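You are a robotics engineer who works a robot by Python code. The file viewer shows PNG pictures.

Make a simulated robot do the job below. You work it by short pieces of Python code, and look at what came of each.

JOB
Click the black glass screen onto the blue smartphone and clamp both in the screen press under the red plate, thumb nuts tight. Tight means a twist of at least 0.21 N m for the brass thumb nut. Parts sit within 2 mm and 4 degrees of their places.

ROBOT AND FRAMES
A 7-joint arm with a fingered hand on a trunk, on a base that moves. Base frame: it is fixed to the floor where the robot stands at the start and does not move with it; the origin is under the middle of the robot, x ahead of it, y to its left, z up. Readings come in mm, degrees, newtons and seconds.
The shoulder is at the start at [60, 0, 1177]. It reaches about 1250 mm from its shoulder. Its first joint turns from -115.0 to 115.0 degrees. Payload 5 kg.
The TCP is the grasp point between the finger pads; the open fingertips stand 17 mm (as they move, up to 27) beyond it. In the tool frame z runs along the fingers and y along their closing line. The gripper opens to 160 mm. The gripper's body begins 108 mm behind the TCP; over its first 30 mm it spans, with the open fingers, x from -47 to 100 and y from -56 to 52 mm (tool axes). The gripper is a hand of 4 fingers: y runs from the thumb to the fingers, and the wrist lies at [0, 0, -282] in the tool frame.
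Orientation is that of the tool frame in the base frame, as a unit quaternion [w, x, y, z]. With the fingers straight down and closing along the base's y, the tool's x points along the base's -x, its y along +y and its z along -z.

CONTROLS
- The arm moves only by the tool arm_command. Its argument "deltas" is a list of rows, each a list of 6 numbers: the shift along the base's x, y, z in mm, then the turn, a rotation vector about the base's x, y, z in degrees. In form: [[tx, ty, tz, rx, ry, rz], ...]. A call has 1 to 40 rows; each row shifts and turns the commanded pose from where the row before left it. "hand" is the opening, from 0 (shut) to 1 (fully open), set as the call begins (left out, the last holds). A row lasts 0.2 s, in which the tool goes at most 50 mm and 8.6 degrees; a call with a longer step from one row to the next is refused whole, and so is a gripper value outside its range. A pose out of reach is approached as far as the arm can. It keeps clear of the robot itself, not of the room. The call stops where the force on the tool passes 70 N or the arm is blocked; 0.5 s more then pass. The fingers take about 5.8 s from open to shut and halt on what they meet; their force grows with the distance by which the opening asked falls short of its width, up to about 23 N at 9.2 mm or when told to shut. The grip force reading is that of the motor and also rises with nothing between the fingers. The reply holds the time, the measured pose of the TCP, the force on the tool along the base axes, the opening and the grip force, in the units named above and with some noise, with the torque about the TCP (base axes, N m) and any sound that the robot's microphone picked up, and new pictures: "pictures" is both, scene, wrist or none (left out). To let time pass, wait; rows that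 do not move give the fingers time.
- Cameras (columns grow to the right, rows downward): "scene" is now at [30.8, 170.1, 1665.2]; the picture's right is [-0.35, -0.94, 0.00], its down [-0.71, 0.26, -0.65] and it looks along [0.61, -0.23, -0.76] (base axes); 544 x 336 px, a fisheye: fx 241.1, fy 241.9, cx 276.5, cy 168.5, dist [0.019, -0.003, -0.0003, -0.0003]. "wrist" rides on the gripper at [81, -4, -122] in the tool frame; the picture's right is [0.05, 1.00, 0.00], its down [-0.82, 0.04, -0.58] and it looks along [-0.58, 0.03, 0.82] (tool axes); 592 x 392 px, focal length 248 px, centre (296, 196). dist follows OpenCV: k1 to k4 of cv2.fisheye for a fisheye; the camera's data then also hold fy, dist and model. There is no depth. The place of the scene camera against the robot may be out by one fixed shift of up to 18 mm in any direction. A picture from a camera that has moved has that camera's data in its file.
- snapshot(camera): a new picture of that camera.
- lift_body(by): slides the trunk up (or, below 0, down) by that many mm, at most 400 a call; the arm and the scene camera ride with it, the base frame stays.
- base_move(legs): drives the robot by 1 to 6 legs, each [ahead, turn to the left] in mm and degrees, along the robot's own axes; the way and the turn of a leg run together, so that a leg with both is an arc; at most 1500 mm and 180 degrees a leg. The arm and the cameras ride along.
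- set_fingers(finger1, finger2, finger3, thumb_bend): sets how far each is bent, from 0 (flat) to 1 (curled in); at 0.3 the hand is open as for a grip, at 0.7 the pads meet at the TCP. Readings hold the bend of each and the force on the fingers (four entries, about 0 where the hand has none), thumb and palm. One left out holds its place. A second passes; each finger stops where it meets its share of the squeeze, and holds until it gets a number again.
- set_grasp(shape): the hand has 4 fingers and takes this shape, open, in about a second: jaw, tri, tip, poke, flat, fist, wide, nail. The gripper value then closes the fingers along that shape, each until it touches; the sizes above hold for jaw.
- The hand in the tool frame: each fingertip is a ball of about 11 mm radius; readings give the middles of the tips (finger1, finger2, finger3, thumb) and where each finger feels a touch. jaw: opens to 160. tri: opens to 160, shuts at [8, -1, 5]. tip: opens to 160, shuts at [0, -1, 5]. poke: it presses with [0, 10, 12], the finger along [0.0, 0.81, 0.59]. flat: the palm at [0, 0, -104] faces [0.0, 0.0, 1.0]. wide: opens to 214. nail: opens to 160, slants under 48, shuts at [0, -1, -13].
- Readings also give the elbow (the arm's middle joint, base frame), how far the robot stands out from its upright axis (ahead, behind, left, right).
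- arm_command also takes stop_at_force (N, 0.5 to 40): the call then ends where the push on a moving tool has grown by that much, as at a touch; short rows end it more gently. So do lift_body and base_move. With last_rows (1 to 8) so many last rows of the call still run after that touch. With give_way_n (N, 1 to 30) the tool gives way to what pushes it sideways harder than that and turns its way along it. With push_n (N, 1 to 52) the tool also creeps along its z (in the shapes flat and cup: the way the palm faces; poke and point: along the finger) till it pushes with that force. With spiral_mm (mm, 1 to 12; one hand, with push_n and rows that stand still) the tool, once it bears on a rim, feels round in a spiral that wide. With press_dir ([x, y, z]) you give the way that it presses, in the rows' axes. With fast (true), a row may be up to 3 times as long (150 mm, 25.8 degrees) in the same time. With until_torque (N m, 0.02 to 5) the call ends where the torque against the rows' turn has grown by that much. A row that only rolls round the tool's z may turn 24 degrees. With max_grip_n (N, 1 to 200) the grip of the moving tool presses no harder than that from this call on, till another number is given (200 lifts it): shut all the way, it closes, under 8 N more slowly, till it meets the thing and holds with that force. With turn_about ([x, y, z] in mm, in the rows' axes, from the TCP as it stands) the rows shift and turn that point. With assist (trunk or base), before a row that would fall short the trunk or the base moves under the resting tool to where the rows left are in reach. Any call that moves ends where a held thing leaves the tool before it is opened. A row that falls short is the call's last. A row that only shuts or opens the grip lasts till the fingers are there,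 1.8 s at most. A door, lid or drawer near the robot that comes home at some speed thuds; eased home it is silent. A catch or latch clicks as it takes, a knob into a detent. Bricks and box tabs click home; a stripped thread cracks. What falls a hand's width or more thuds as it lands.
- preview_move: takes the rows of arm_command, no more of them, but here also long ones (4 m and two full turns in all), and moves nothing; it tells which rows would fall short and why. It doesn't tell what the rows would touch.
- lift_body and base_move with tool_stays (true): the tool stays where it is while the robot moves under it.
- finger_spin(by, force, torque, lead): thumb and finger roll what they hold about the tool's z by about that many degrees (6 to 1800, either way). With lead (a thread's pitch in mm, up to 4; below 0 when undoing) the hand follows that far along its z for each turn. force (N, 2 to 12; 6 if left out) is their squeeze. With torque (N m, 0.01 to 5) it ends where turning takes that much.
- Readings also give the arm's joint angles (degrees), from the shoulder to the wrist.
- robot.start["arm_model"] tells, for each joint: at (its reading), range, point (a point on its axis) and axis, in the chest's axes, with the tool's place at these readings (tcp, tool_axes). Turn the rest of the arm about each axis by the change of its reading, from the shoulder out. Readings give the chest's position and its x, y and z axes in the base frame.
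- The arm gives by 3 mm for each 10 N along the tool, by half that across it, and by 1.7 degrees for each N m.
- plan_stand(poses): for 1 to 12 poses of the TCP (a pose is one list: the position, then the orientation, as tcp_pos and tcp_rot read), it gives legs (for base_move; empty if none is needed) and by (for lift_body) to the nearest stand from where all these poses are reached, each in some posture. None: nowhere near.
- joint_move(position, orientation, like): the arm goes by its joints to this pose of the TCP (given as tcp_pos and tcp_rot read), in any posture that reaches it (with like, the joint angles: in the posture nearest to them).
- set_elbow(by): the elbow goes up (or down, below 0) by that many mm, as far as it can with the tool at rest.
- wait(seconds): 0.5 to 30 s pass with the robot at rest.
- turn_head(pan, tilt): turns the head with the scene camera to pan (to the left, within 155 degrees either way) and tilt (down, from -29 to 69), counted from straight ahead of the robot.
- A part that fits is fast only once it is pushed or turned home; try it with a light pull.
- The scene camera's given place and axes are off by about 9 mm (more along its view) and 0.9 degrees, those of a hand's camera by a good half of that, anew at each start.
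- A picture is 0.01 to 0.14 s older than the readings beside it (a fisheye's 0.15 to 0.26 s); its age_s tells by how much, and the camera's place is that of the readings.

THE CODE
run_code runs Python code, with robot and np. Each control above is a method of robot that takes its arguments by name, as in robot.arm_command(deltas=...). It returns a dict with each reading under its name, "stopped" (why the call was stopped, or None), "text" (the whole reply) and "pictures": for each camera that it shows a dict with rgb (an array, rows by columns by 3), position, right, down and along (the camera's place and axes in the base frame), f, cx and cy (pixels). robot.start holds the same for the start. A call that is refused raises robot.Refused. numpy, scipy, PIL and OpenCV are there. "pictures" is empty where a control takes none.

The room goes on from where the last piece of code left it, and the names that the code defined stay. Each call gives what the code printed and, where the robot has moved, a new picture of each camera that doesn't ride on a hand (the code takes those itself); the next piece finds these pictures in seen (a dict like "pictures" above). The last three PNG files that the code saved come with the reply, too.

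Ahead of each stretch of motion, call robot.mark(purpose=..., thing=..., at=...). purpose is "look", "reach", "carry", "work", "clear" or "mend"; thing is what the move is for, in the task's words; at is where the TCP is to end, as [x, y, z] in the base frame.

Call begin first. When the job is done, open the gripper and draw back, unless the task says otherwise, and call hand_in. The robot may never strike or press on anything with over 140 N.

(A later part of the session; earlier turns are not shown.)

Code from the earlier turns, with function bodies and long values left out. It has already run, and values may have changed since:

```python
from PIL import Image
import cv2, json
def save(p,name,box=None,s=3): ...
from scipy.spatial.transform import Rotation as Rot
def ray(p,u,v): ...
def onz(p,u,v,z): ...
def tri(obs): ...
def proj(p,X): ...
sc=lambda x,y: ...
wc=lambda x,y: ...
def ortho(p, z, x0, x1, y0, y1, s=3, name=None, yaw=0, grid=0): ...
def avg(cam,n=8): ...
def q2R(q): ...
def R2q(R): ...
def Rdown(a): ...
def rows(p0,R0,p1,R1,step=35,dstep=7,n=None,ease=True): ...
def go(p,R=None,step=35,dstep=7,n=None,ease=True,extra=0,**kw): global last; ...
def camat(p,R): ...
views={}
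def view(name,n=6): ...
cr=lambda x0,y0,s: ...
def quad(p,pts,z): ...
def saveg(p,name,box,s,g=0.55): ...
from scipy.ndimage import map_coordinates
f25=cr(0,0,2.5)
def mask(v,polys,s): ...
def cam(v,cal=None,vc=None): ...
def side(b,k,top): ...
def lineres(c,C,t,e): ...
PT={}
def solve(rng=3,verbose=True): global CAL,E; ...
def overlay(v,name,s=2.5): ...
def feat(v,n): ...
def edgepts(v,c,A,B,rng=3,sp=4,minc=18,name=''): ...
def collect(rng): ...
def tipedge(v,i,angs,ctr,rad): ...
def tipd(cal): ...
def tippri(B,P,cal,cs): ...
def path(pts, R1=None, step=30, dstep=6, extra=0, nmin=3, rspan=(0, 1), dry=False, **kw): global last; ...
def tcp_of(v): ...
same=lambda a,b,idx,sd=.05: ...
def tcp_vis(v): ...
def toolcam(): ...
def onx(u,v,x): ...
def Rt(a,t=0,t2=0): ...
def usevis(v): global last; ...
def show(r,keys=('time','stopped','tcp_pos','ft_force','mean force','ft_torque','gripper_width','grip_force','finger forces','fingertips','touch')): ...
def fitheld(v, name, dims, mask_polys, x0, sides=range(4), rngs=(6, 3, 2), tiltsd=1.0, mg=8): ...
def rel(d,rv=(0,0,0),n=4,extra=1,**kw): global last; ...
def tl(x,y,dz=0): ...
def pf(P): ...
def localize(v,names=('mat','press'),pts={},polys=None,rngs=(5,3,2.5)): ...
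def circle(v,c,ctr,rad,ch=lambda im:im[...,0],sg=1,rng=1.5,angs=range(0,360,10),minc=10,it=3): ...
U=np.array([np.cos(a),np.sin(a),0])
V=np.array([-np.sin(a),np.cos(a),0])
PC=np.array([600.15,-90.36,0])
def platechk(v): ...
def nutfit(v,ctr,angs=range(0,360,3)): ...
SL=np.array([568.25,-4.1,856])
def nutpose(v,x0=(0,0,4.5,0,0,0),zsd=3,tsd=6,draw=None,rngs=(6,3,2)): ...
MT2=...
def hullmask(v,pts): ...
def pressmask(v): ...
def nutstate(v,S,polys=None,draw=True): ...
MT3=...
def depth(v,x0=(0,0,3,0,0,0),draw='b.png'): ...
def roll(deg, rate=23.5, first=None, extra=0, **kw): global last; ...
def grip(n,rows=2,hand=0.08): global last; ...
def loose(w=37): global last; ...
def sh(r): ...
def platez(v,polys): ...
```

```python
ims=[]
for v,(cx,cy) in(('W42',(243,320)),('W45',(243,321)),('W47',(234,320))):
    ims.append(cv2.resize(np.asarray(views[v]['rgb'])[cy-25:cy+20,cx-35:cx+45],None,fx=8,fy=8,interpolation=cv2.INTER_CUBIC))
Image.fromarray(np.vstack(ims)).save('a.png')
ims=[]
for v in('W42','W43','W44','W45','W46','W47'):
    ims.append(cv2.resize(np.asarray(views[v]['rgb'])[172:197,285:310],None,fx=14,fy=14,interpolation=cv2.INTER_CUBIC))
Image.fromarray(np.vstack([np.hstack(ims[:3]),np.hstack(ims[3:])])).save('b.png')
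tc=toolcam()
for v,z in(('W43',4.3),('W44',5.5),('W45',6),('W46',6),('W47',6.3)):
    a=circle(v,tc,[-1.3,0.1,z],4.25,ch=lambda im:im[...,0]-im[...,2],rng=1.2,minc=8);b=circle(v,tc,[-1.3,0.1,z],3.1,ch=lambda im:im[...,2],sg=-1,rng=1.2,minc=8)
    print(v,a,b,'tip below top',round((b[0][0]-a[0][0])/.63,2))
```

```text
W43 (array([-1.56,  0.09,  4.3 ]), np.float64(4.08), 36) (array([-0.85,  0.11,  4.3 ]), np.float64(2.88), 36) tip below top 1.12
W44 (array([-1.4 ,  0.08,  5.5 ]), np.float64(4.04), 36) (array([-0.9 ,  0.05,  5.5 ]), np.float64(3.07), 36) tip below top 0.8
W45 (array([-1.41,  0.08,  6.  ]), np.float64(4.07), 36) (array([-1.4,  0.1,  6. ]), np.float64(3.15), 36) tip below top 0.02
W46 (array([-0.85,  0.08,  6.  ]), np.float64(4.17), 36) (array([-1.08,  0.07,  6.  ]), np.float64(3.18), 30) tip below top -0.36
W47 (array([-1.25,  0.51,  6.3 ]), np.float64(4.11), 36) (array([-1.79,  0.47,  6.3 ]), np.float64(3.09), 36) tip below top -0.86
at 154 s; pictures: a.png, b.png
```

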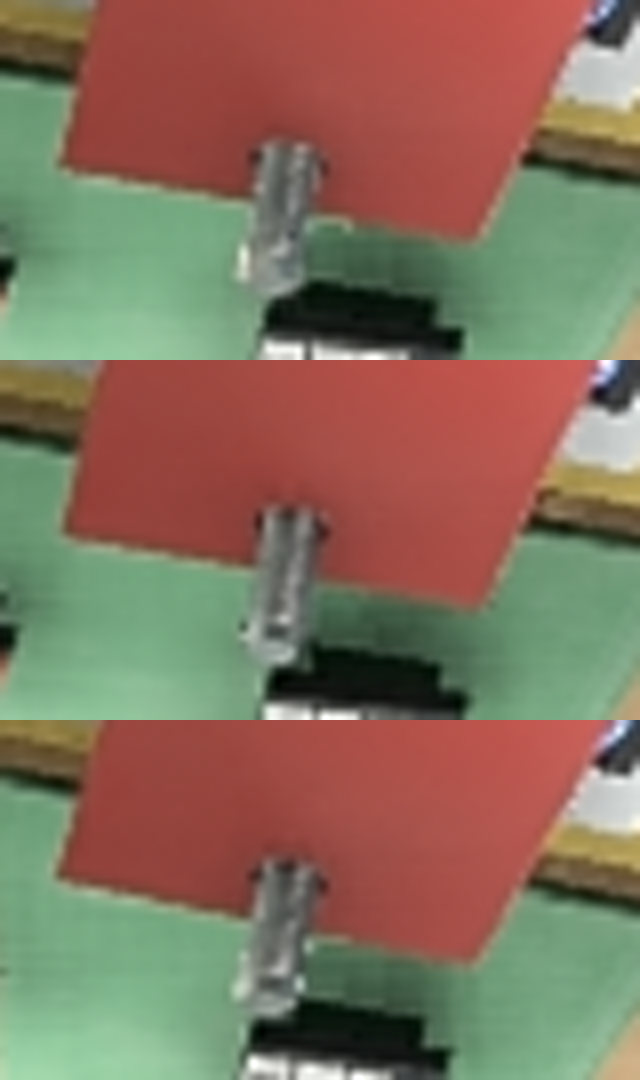

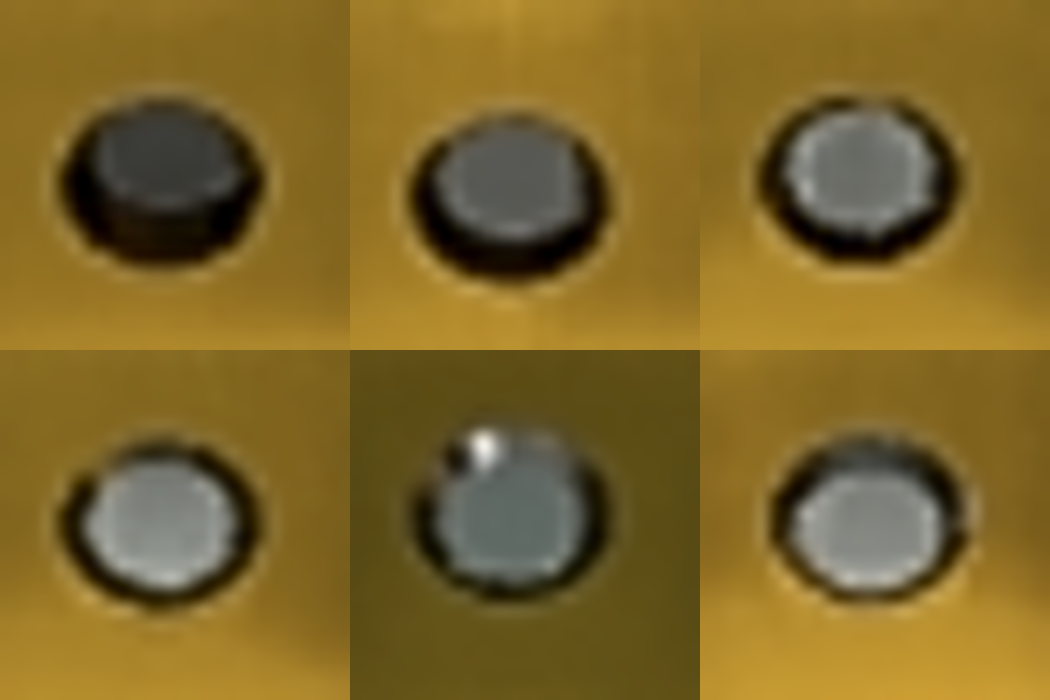

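```python
loose();sh(roll(272,first=(-.1,0,-.2)))
sh(grip(18,rows=3))
sh(roll(-272,rate=8,until_torque=0.14))
view('W48');depth('W48',(0,0,6,0,0,0));save(views['W48'],'a.png',None,2)
```

```text
{'time': 158.6, 'tcp_pos': [633.1, -176.6, 860.0], 'ft_force': [0.7, -0.7, 0.2], 'ft_torque': [0.01, 0.0, 0.0], 'gripper_width': 38.7, 'grip_force': 0.1, 'finger forces': [0.0, 0.1, 0.0, 0.0, 0.0, 0.0], 'joint angles': [42.2, 44.7, 31.5, 113.7, -42.2, 33.1, -111.6]} head 130.1 []
{'time': 160.3, 'tcp_pos': [633.0, -176.4, 859.9], 'ft_force': [-0.5, -0.3, 0.0], 'ft_torque': [-0.04, -0.02, 0.03], 'gripper_width': 26.4, 'grip_force': 18.0, 'finger forces': [0.1, 15.3, 0.1, 0.0, 15.2, 0.0], 'touch': [None, [-0.9, 15.1, 5.6], None, [1.4, -13.7, 5.7]], 'joint angles': [42.1, 44.7, 31.4, 113.8, -42.1, 32.9, -111.4]} head 129.9 []
{'time': 167.8, 'tcp_pos': [630.4, -176.0, 862.6], 'ft_force': [0.4, -2.0, 0.3], 'ft_torque': [0.04, -0.07, 0.16], 'gripper_width': 26.4, 'grip_force': 18.0, 'finger forces': [0.0, 16.0, 0.1, 0.0, 14.3, 0.1], 'touch': [None, [-1.2, 14.7, 5.8], None, [1.7, -14.7, 5.6]], 'joint angles': [-7.8, 44.8, -31.6, 113.7, 42.6, 33.4, 88.8]} head -142.0 []
W48 nut top [-1.11  0.37  7.57] tilt [-0.15 -1.04] spin -7.5 bottom [-1.38  0.41 22.57] cost 16.5 90
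stud tip below nut top -1.1 60.1
at 168 s; pictures: scene, b.png, a.png
```

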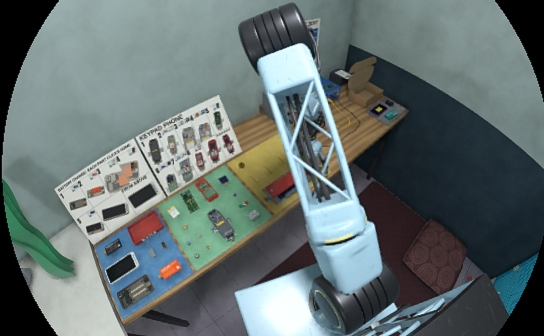

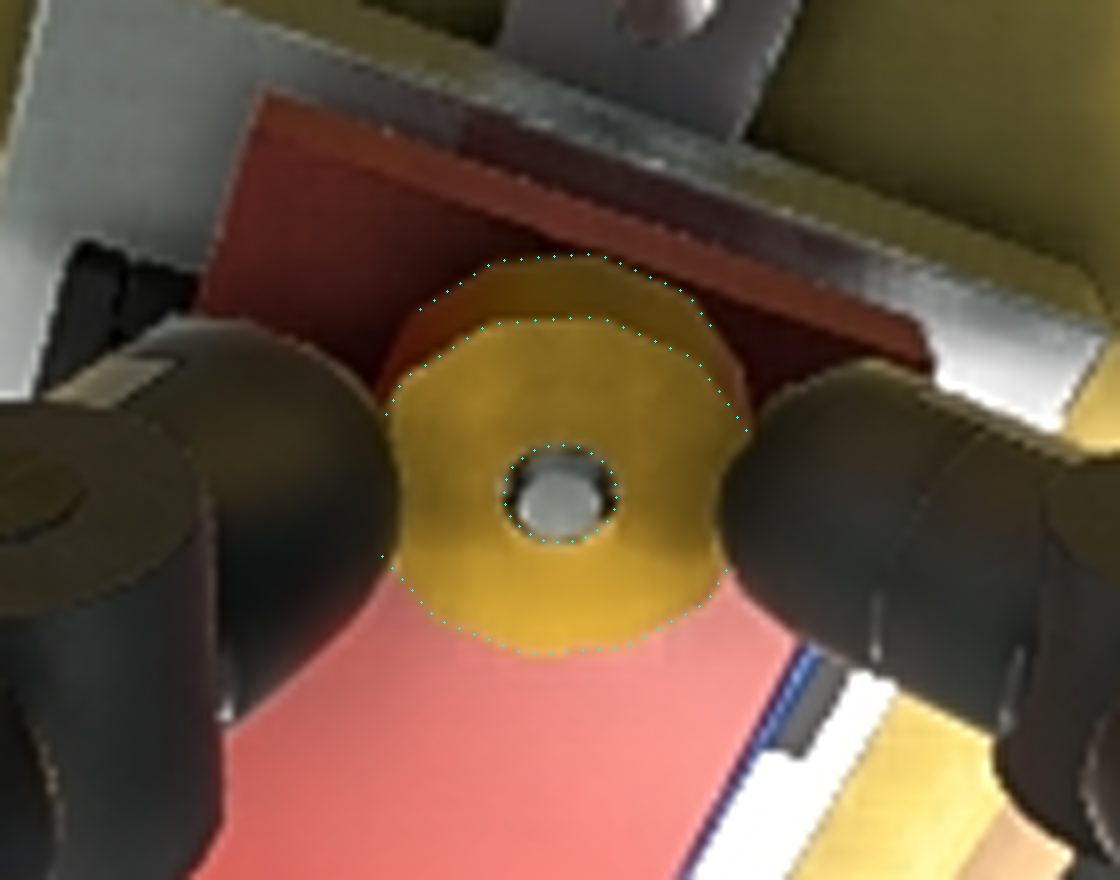

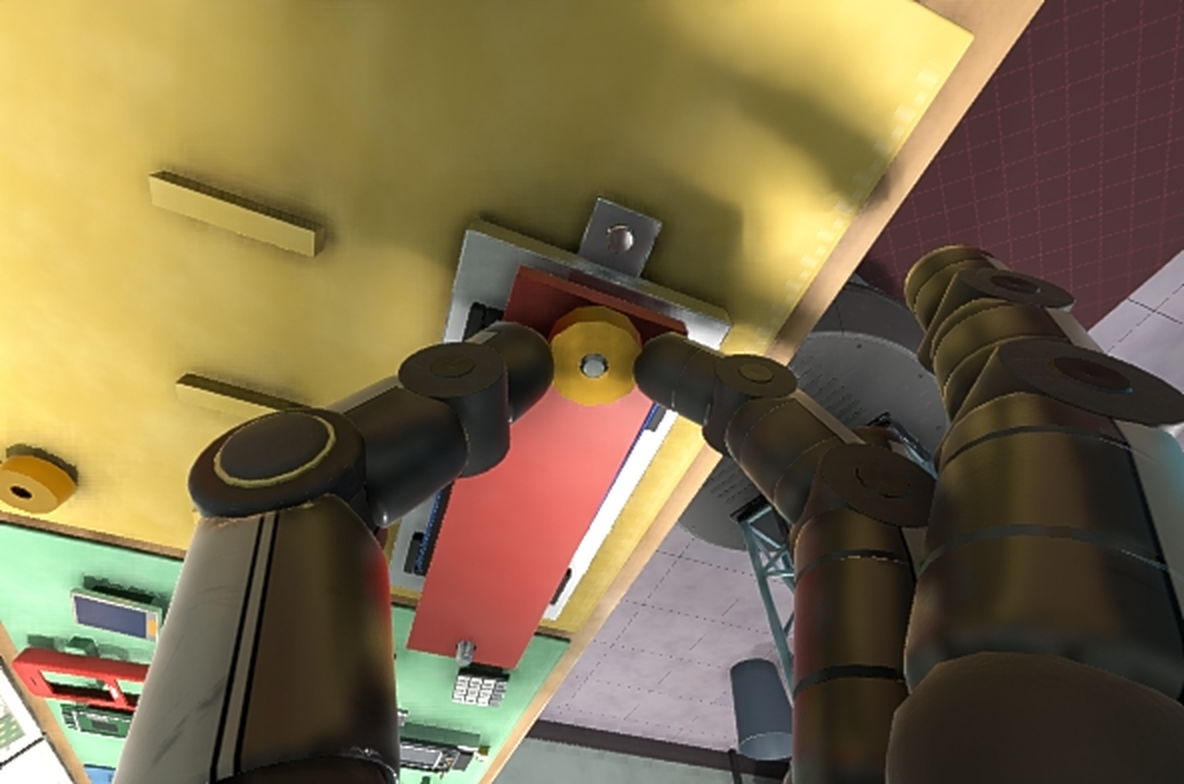

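```python
robot.mark(purpose='mend',thing='brass thumb nut',at=[632,-176.5,861])
sh(roll(262,rate=16))
loose(42)
view('W49');platez('W49',MT3) if False else None
save(views['W49'],'a.png',None,2)
# sign board and the nearest parts on the green mat
print('board corner',tri([(cam('W28'),*f25(1183,66)),(cam('W2'),*f25(1364,108)),(cam('W10'),*f25(1331,421))]))
for v,q in(('W10',(1479,208)),('W1',(1235,327)),('W1',(1479,75))): print('board foot',pf(onz(cam(v),*f25(*q),806)))
print(pf(tri([(cam('W28'),*f25(1183,66)),(cam('W2'),*f25(1364,108)),(cam('W10'),*f25(1331,421))])[0]),pf(PT['nutB']))
c=cam('W2');o,d=ray(c,*f25(1479,121));c0=tri([(cam('W28'),*f25(1183,66)),(cam('W2'),*f25(1364,108)),(cam('W10'),*f25(1331,421))])[0]
for v,q in(('W10',(1479,487)),('W15',(1479,582))):
    o,d=ray(cam(v),*f25(*q));X=o+d*((c0-o)@V)/(d@V);print('board edge',pf(X),X[2])
print('display',pf(onz(cam('W1'),*f25(1285,62),816)),pf(onz(cam('W1'),*f25(1228,0),816)),[pf(onz(cam('W48'),*wc(*q),816)) for q in((72,589),(158,608),(158,640),(73,620),(25,648),(140,680))])
```

```text
{'time': 171.7, 'tcp_pos': [631.8, -175.6, 861.8], 'ft_force': [0.6, -0.1, 0.0], 'ft_torque': [-0.05, -0.02, -0.08], 'gripper_width': 26.3, 'grip_force': 18.0, 'finger forces': [0.1, 14.9, 0.1, 0.0, 15.0, 0.1], 'touch': [None, [0.0, 15.4, 6.5], None, [0.1, -14.1, 5.7]], 'joint angles': [40.3, 43.9, 29.1, 113.7, -39.7, 32.2, -103.4]} head 119.9 []
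board corner (array([873.43,  47.87, 801.08]), [0.7, 0.5, 0.3])
board foot [297.22  94.14]
board foot [301.49 104.92]
board foot [297.9  219.11]
[304.25  34.69] [220.35  91.99]
board edge [317.47  34.7 ] 833.6922931638366
board edge [323.04  34.7 ] 847.1337013844037
display [219.9  183.49] [184.85 186.21] [array([215.39, 176.91]), array([171.41, 179.95]), array([175.78, 219.52]), array([221.75, 213.34]), array([258.25, 262.44]), array([193.99, 282.24])]
at 173 s; pictures: scene, a.png
```

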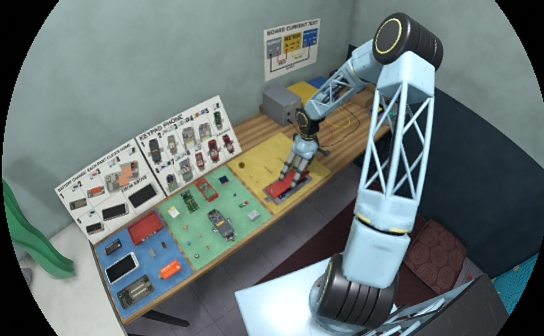

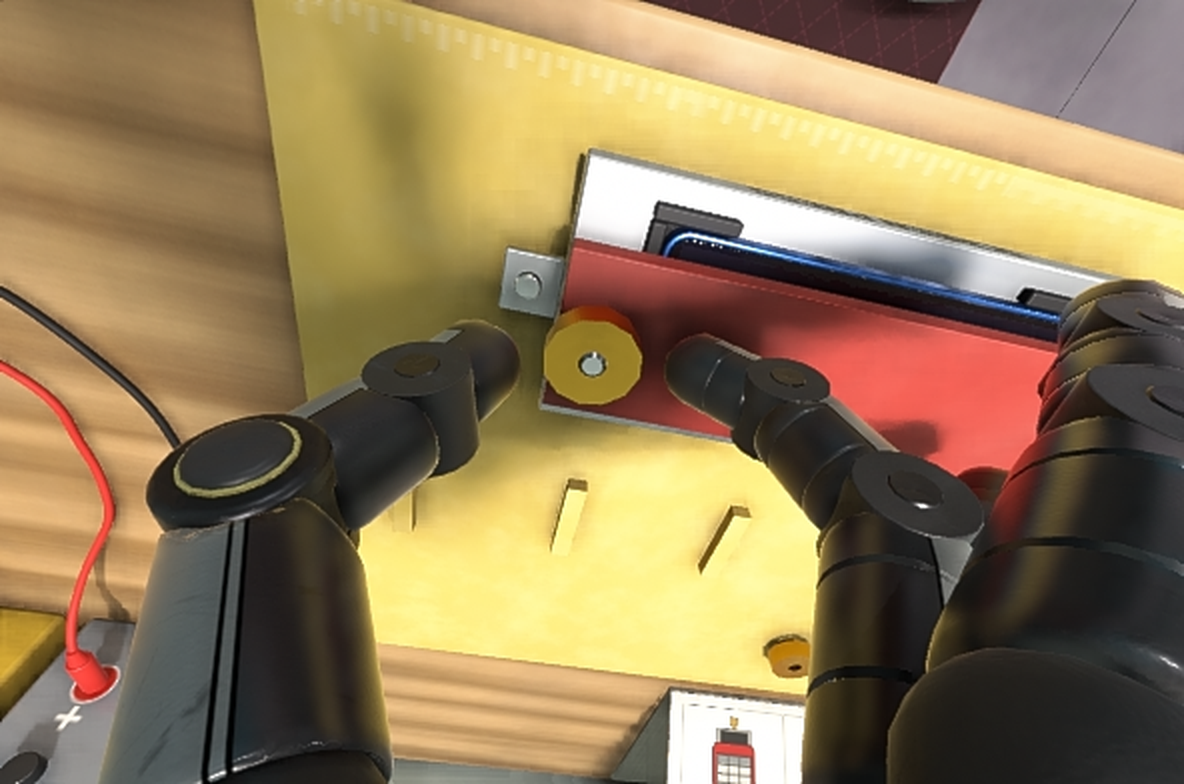

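```python
NBp=np.array([775.08,72.3]);R1=Rt(190,.3)
pts=[(636,-170,895),(715,-35,905),(770,63,876),(NBp[0],NBp[1],847)]
Q,D=path(pts,R1,step=36,dstep=7,rspan=(.08,.9),dry=True);print(robot.preview_move(deltas=D+[[0,0,-25,0,0,0]])['text'])
robot.mark(purpose='reach',thing='brass thumb nut',at=[775,72.3,823])
r=path(pts,R1,step=36,dstep=7,rspan=(.08,.9),extra=1,hand=38/160);sh(r)
W50=view('W50');save(W50,'a.png',None,2.5);x,b=nutpose('W50',(0,0,28,0,0,0),zsd=1,tsd=.5,draw='b.png',rngs=(8,4,2))
```

```text
every row is in reach
fingertips at the last pose, as now bent (base frame): [[658.0, 21.0, 836.0], [743.0, 66.0, 816.0], [648.0, 80.0, 837.0], [808.0, 78.0, 817.0]]
{'time': 177.6, 'tcp_pos': [774.9, 71.9, 845.4], 'ft_force': [0.2, -0.7, 0.1], 'ft_torque': [0.0, 0.0, 0.01], 'gripper_width': 36.5, 'grip_force': 0.1, 'finger forces': [0.0, 0.1, 0.0, 0.0, 0.1, 0.0], 'joint angles': [23.7, 59.9, 44.5, 93.1, -51.9, 50.4, -147.8]} head -170.2 []
W50 nut top [-1.92 -1.17 29.02] tilt [ 0.35 -1.34] spin 0.9 bottom [-2.27 -1.26 44.02] cost 17.2 93
at 178 s; pictures: scene, a.png, b.png
```

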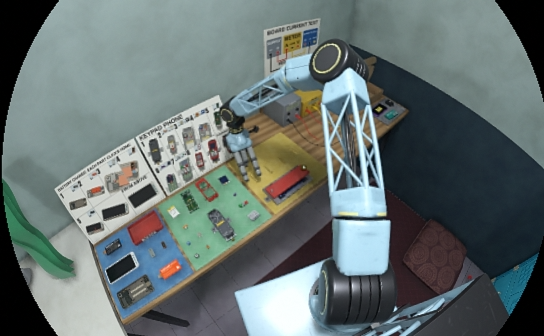

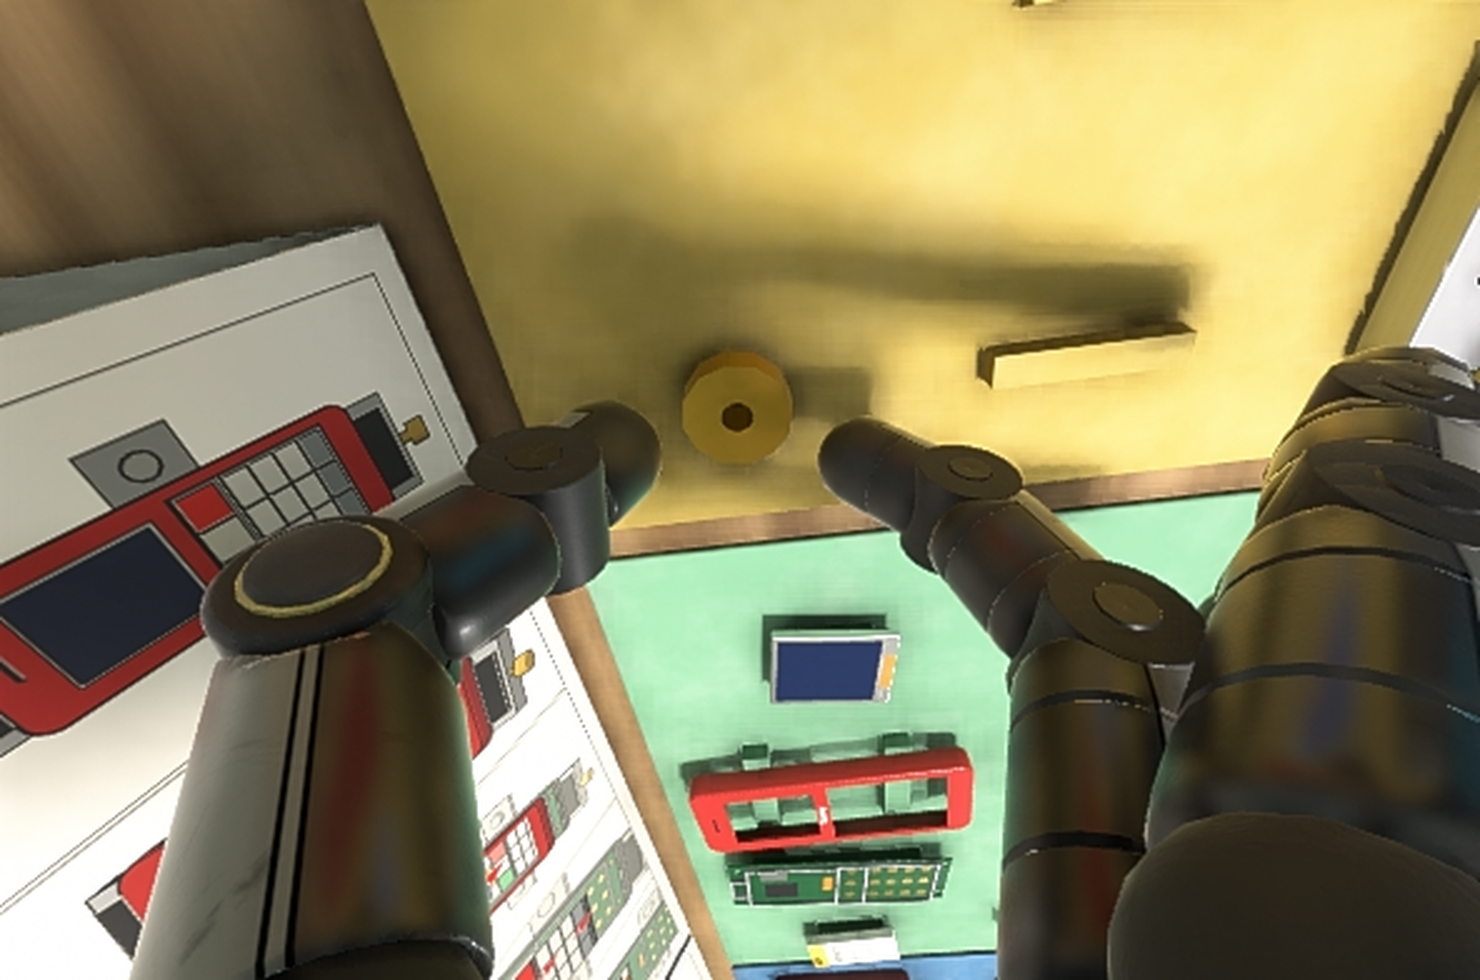

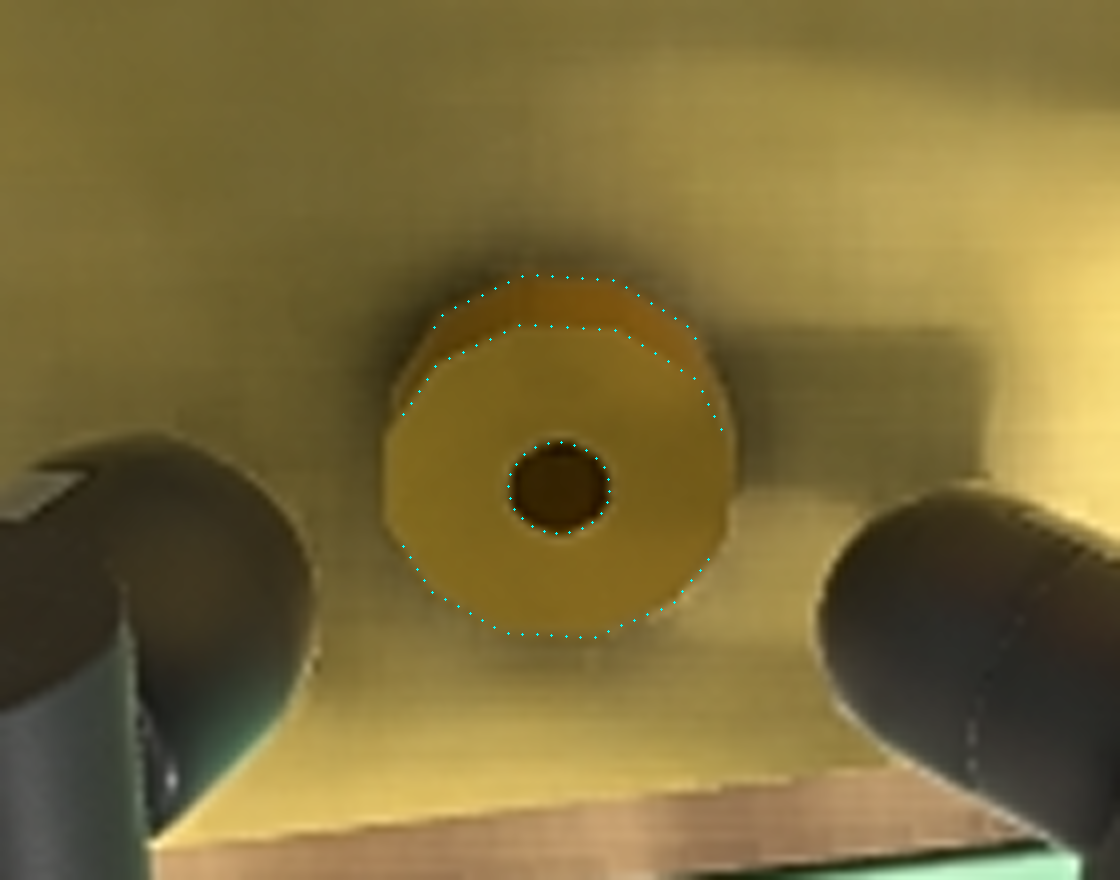

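```python
r=rel(tl(-.9,-.6,-21.8),n=5,extra=1);show(r)
view('W51');x,b=nutpose('W51',(0,-.5,6.5,0,0,0),tsd=.5)
ex=x[0]+.6*1.4
r=rel(tl(.7*ex,.7*(x[1]+.4),-.6),n=1,extra=2,push_n=2.5);show(r)
r=last=robot.arm_command(deltas=[[0]*6]*4,push_n=2.5,hand=0.1,max_grip_n=8);show(r)
view('W52');nutpose('W52',(0,-.5,5,0,0,0),draw='b.png');save(views['W52'],'a.png',None,2)
```

```text
{'time': 178.9, 'tcp_pos': [773.9, 73.3, 824.3], 'ft_force': [0.3, 0.3, -0.7], 'ft_torque': [-0.01, 0.0, -0.01], 'gripper_width': 36.5, 'grip_force': 0.0, 'finger forces': [0.1, 0.1, 0.0, 0.1, 0.0, 0.0], 'fingertips': [[29.4, 122.0, -13.4], [-0.2, 28.8, 5.8], [-30.1, 124.6, -15.0], [0.1, -31.1, 4.6]]} head -170.18 tilt y,x [ 0.48 -0.04]
W51 nut top [-0.9  -1.2   7.45] tilt [ 0.25 -1.11] spin -1.0 bottom [-1.19 -1.27 22.45] cost 16.3 97
{'time': 179.8, 'tcp_pos': [775.5, 73.1, 822.5], 'ft_force': [-0.2, 0.1, 3.4], 'mean force': [-0.22, -0.11, 2.06], 'ft_torque': [0.01, -0.1, -0.02], 'gripper_width': 36.9, 'grip_force': 0.0, 'finger forces': [0.1, 0.0, 0.0, 0.0, 2.1, 0.0], 'fingertips': [[29.4, 122.0, -13.4], [-0.2, 28.8, 5.8], [-30.1, 124.6, -15.0], [0.1, -31.1, 4.6]], 'touch': [None, None, None, [1.5, -35.3, 19.7]]} head -170.18 tilt y,x [0.41 0.05]
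{'time': 181.7, 'tcp_pos': [775.9, 72.7, 822.2], 'ft_force': [1.1, -1.0, 2.7], 'mean force': [0.69, 0.12, 2.26], 'ft_torque': [-0.01, -0.09, -0.03], 'gripper_width': 26.7, 'grip_force': 8.4, 'finger forces': [0.0, 7.1, 0.0, 0.1, 10.0, 0.0], 'fingertips': [[29.6, 107.8, -2.0], [0.0, 22.5, 5.4], [-30.0, 98.9, 2.9], [-0.4, -25.5, 4.3]], 'touch': [None, [-1.2, 13.7, 5.8], None, [1.6, -20.0, 8.5]]} head -170.18 tilt y,x [ 0.32 -0.03]
W52 nut top [-0.73 -0.9   5.51] tilt [ 0.96 -1.22] spin 2.1 bottom [-1.05 -1.15 20.51] cost 7.6 94
at 182 s; pictures: scene, b.png, a.png
```

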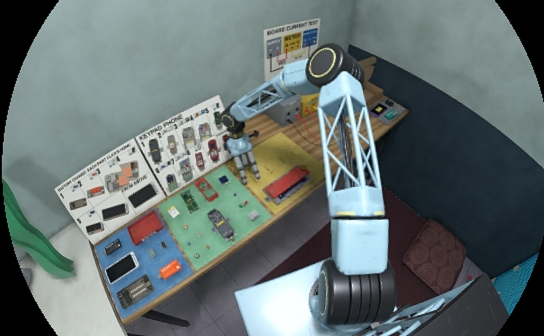

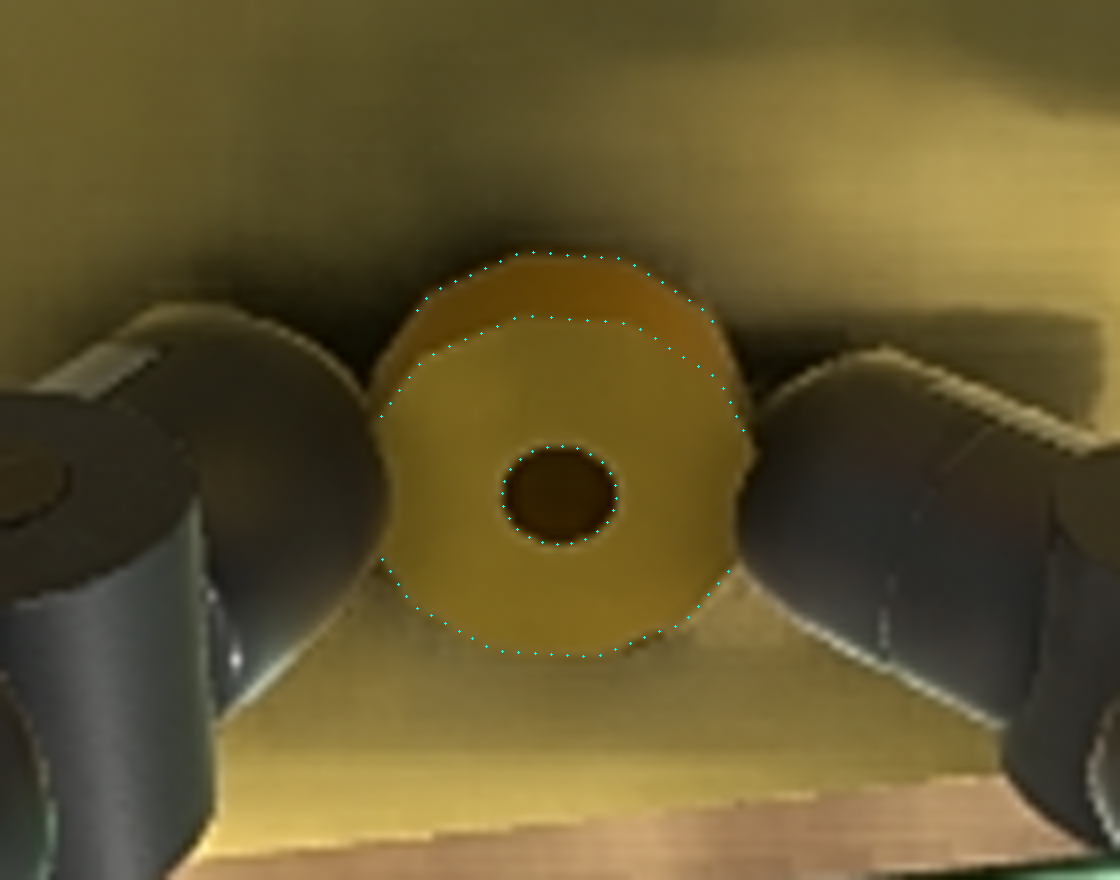

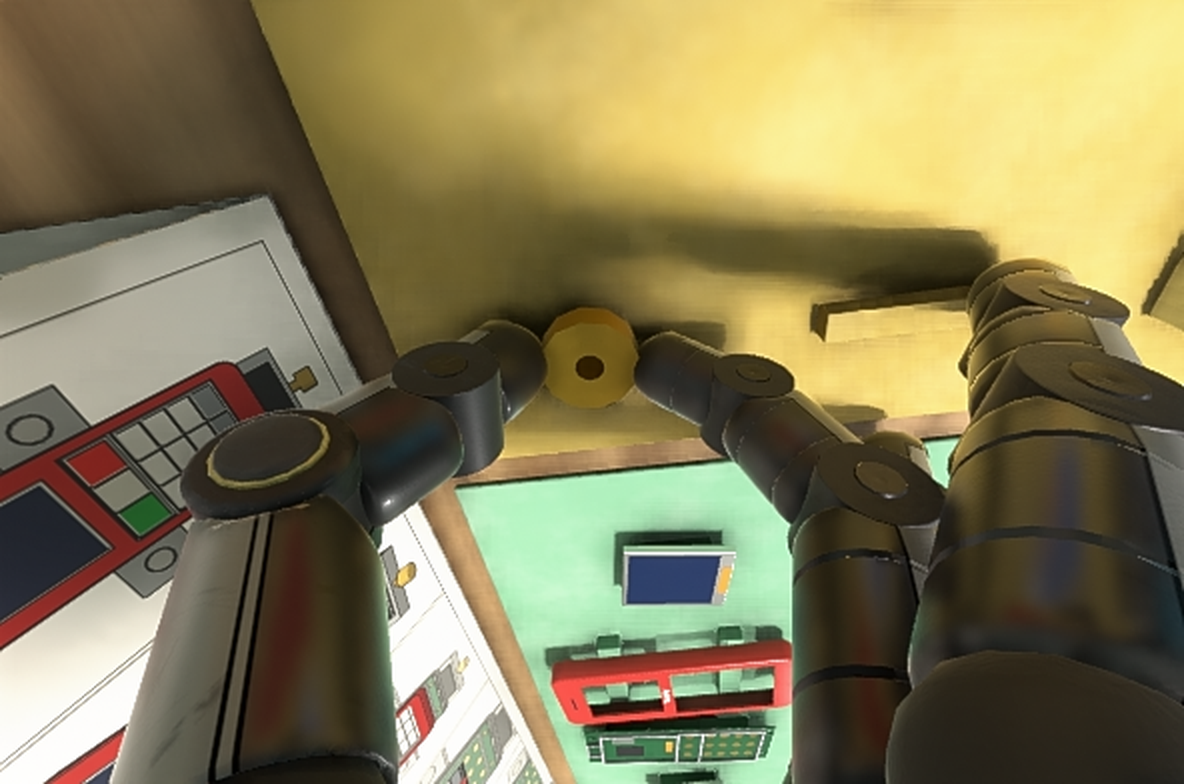

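```python
robot.mark(purpose='carry',thing='brass thumb nut',at=[568.2,-4,866])
r=last=robot.arm_command(deltas=[[0,0,z,0,0,0] for z in(2,4,6)]);sh(r)
if r['stopped'] is None and r['finger forces'][1]>2:
    R1=Rt(145,0);t=SL+R1.apply([-20,-3,0])
    r=path([(768,70,868),(700,50,890),(620,25,888),(t[0],t[1],882)],R1,step=22,rspan=(.1,1),extra=2);show(r)
W53=view('W53');save(W53,'a.png',None,2.5);x53,b53=nutpose('W53',(0,-.5,5,0,0,0),draw='b.png');
```

```text
{'time': 182.8, 'tcp_pos': [775.2, 72.4, 833.0], 'ft_force': [0.2, 0.3, -0.2], 'ft_torque': [0.01, 0.0, 0.03], 'gripper_width': 26.6, 'grip_force': 7.7, 'finger forces': [0.0, 7.0, 0.0, 0.0, 6.8, 0.0], 'touch': [None, [-1.1, 13.8, 6.6], None, [2.5, -15.4, 4.3]], 'joint angles': [23.2, 60.7, 43.6, 92.8, -52.3, 49.6, -147.5]} head -170.2 []
{'time': 186.7, 'tcp_pos': [582.8, 10.8, 882.8], 'ft_force': [0.3, -0.8, -2.1], 'mean force': [-0.35, 0.0, -1.24], 'ft_torque': [0.0, 0.0, -0.02], 'gripper_width': 26.6, 'grip_force': 7.9, 'finger forces': [0.1, 7.1, 0.0, 0.1, 6.8, 0.0], 'fingertips': [[30.1, 99.3, 2.7], [0.0, 22.5, 5.4], [-29.1, 94.4, 5.4], [-0.4, -25.5, 4.3]], 'touch': [None, [-1.3, 14.2, 6.0], None, [2.5, -16.1, 3.7]]} head 145.28 tilt y,x [-0.3   0.16]
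W53 nut top [-0.65 -0.92  5.36] tilt [-0.47 -1.76] spin 2.4 bottom [-1.12 -0.8  20.35] cost 11.9 94
at 187 s; pictures: scene, a.png, b.png
```

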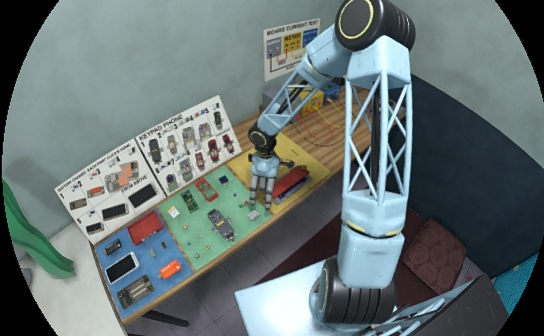

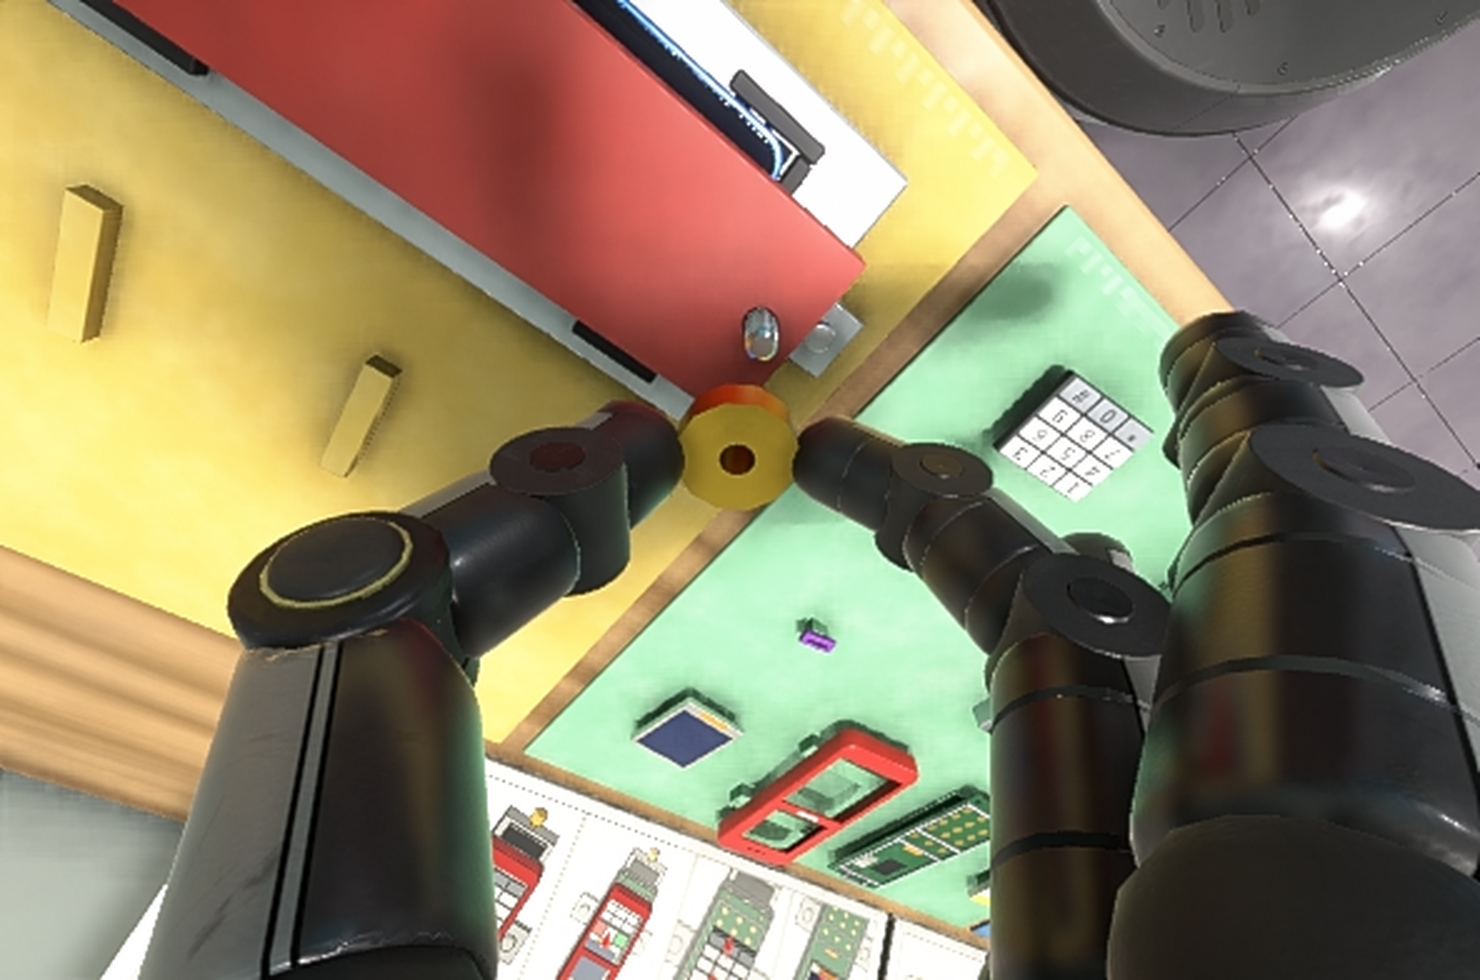

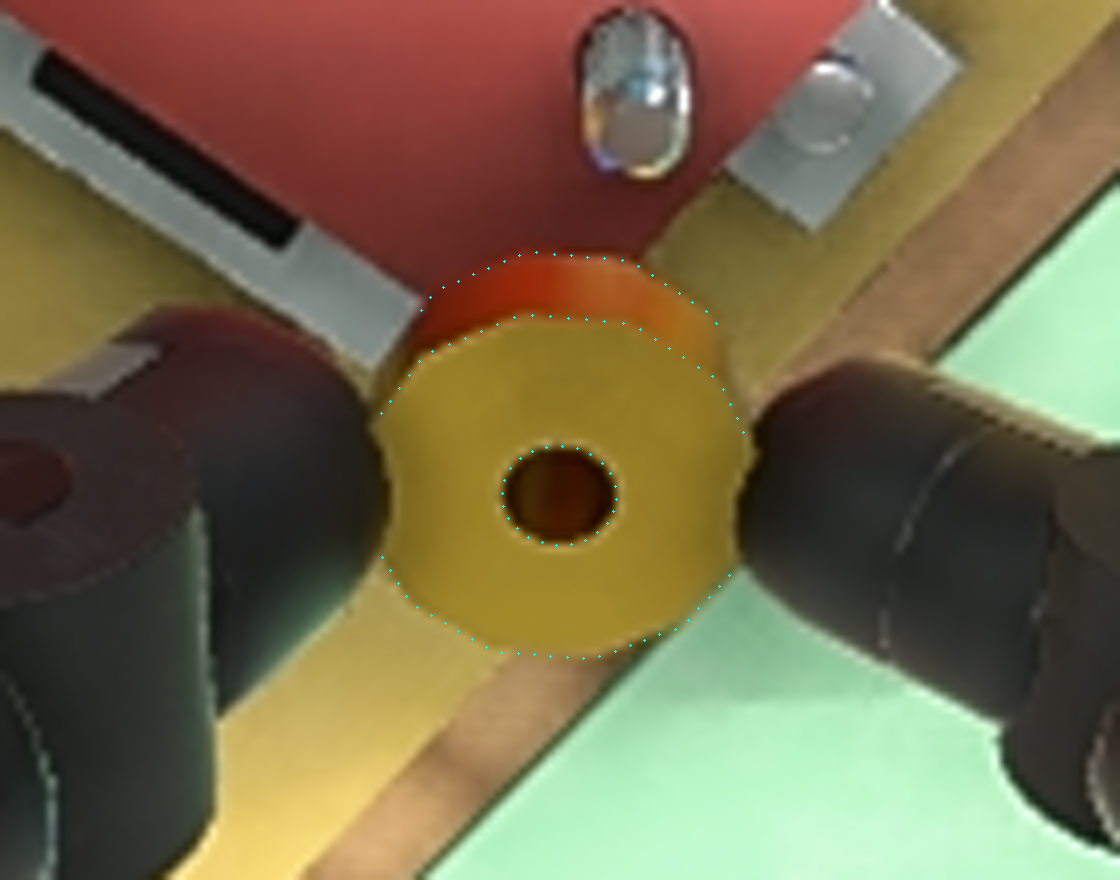

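```python
MT4=[[(130,980),(220,610),(480,470),(620,398),(680,380),(800,380),(850,408),(995,470),(1120,525),(1165,560),(1155,360),(1230,305),(1370,370),(1480,480),(1480,980),(975,980),(985,660),(880,560),(790,515),(680,515),(630,590),(470,670),(505,980)]]
localize('W53',polys=MT4+pressmask('W53'),rngs=(3.5,2.5,2));c=cam('W53');p,T=tcp_vis('W53')
st=onz(c,*f25(760,347),856);print(st,SL,T.T@(SL-p),T.T@(st-p),np.degrees(T[2,:2]))
for z in(840,841,842,843,844): print(z,pf(onz(c,*f25(865,263),z)),pf(onz(c,*f25(761,307),z))-pf(SL))
save(W53,'a.png',(280,95,360,160),14)
```

```text
W53 VC [ 0.32  0.25 -0.23 -0.   -0.01 -0.04] cost 17.6 tcp [582.28  10.11 883.12] [21, 55, 21, 68, 6, 23]
[568.44  -3.77 856.  ] [568.25  -4.1  856.  ] [19.6   3.57 27.16] [19.22  3.6  27.16] [ 0.15 -0.21]
840 [-28.96 103.36] [-3.78 -2.41]
841 [-29.05 103.05] [-4.02 -2.62]
842 [-29.14 102.75] [-4.27 -2.84]
843 [-29.23 102.45] [-4.51 -3.06]
844 [-29.32 102.15] [-4.76 -3.28]
at 187 s; pictures: a.png
```

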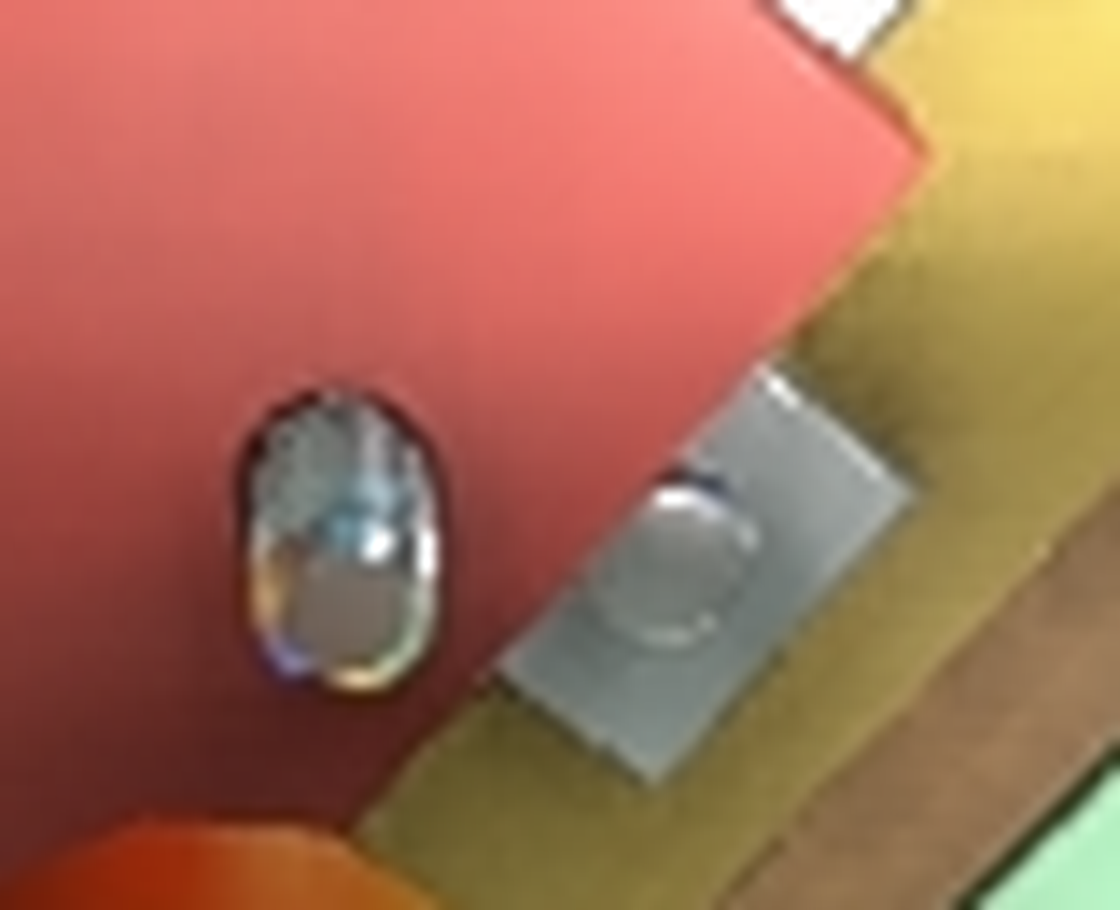

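```python
nb=np.array([-.15,-1.0,19.5]);d=(SL+st)/2-(p+T@nb);print(d)
rv=np.degrees((Rt(np.degrees(np.arctan2(T[1,1],T[0,1])))*Rot.from_matrix(T).inv()).as_rotvec())*.8
r=rel((d[0],d[1],d[2]+1.5),rv,n=5,extra=2);sh(r)
W54=view('W54');localize('W54',polys=MT4+pressmask('W54'),rngs=(3.5,2.5,2));p,T=tcp_vis('W54');e=T.T@((SL+st)/2-p)-nb;print(e,np.degrees(T[2,:2]));save(W54,'a.png',(180,60,420,260),5)
```

```text
[-14.88 -13.51  -7.63]
{'time': 188.2, 'tcp_pos': [568.2, -2.3, 876.5], 'ft_force': [-0.5, 0.7, -0.3], 'ft_torque': [-0.01, 0.04, -0.04], 'gripper_width': 26.6, 'grip_force': 7.8, 'finger forces': [0.0, 7.0, 0.0, 0.0, 6.8, 0.0], 'touch': [None, [-0.9, 14.2, 6.4], None, [1.8, -16.1, 4.5]], 'joint angles': [29.1, 38.1, 33.8, 127.0, -47.3, 27.6, -102.9]} head 145.4 []
W54 VC [-1.52 -0.09 -0.54  0.02 -0.04 -0.03] cost 4.0 tcp [566.91  -3.36 876.57] [20, 53, 32, 64, 6]
[-0.1  -0.48  1.07] [-0.25 -0.09]
at 188 s; pictures: scene, a.png
```

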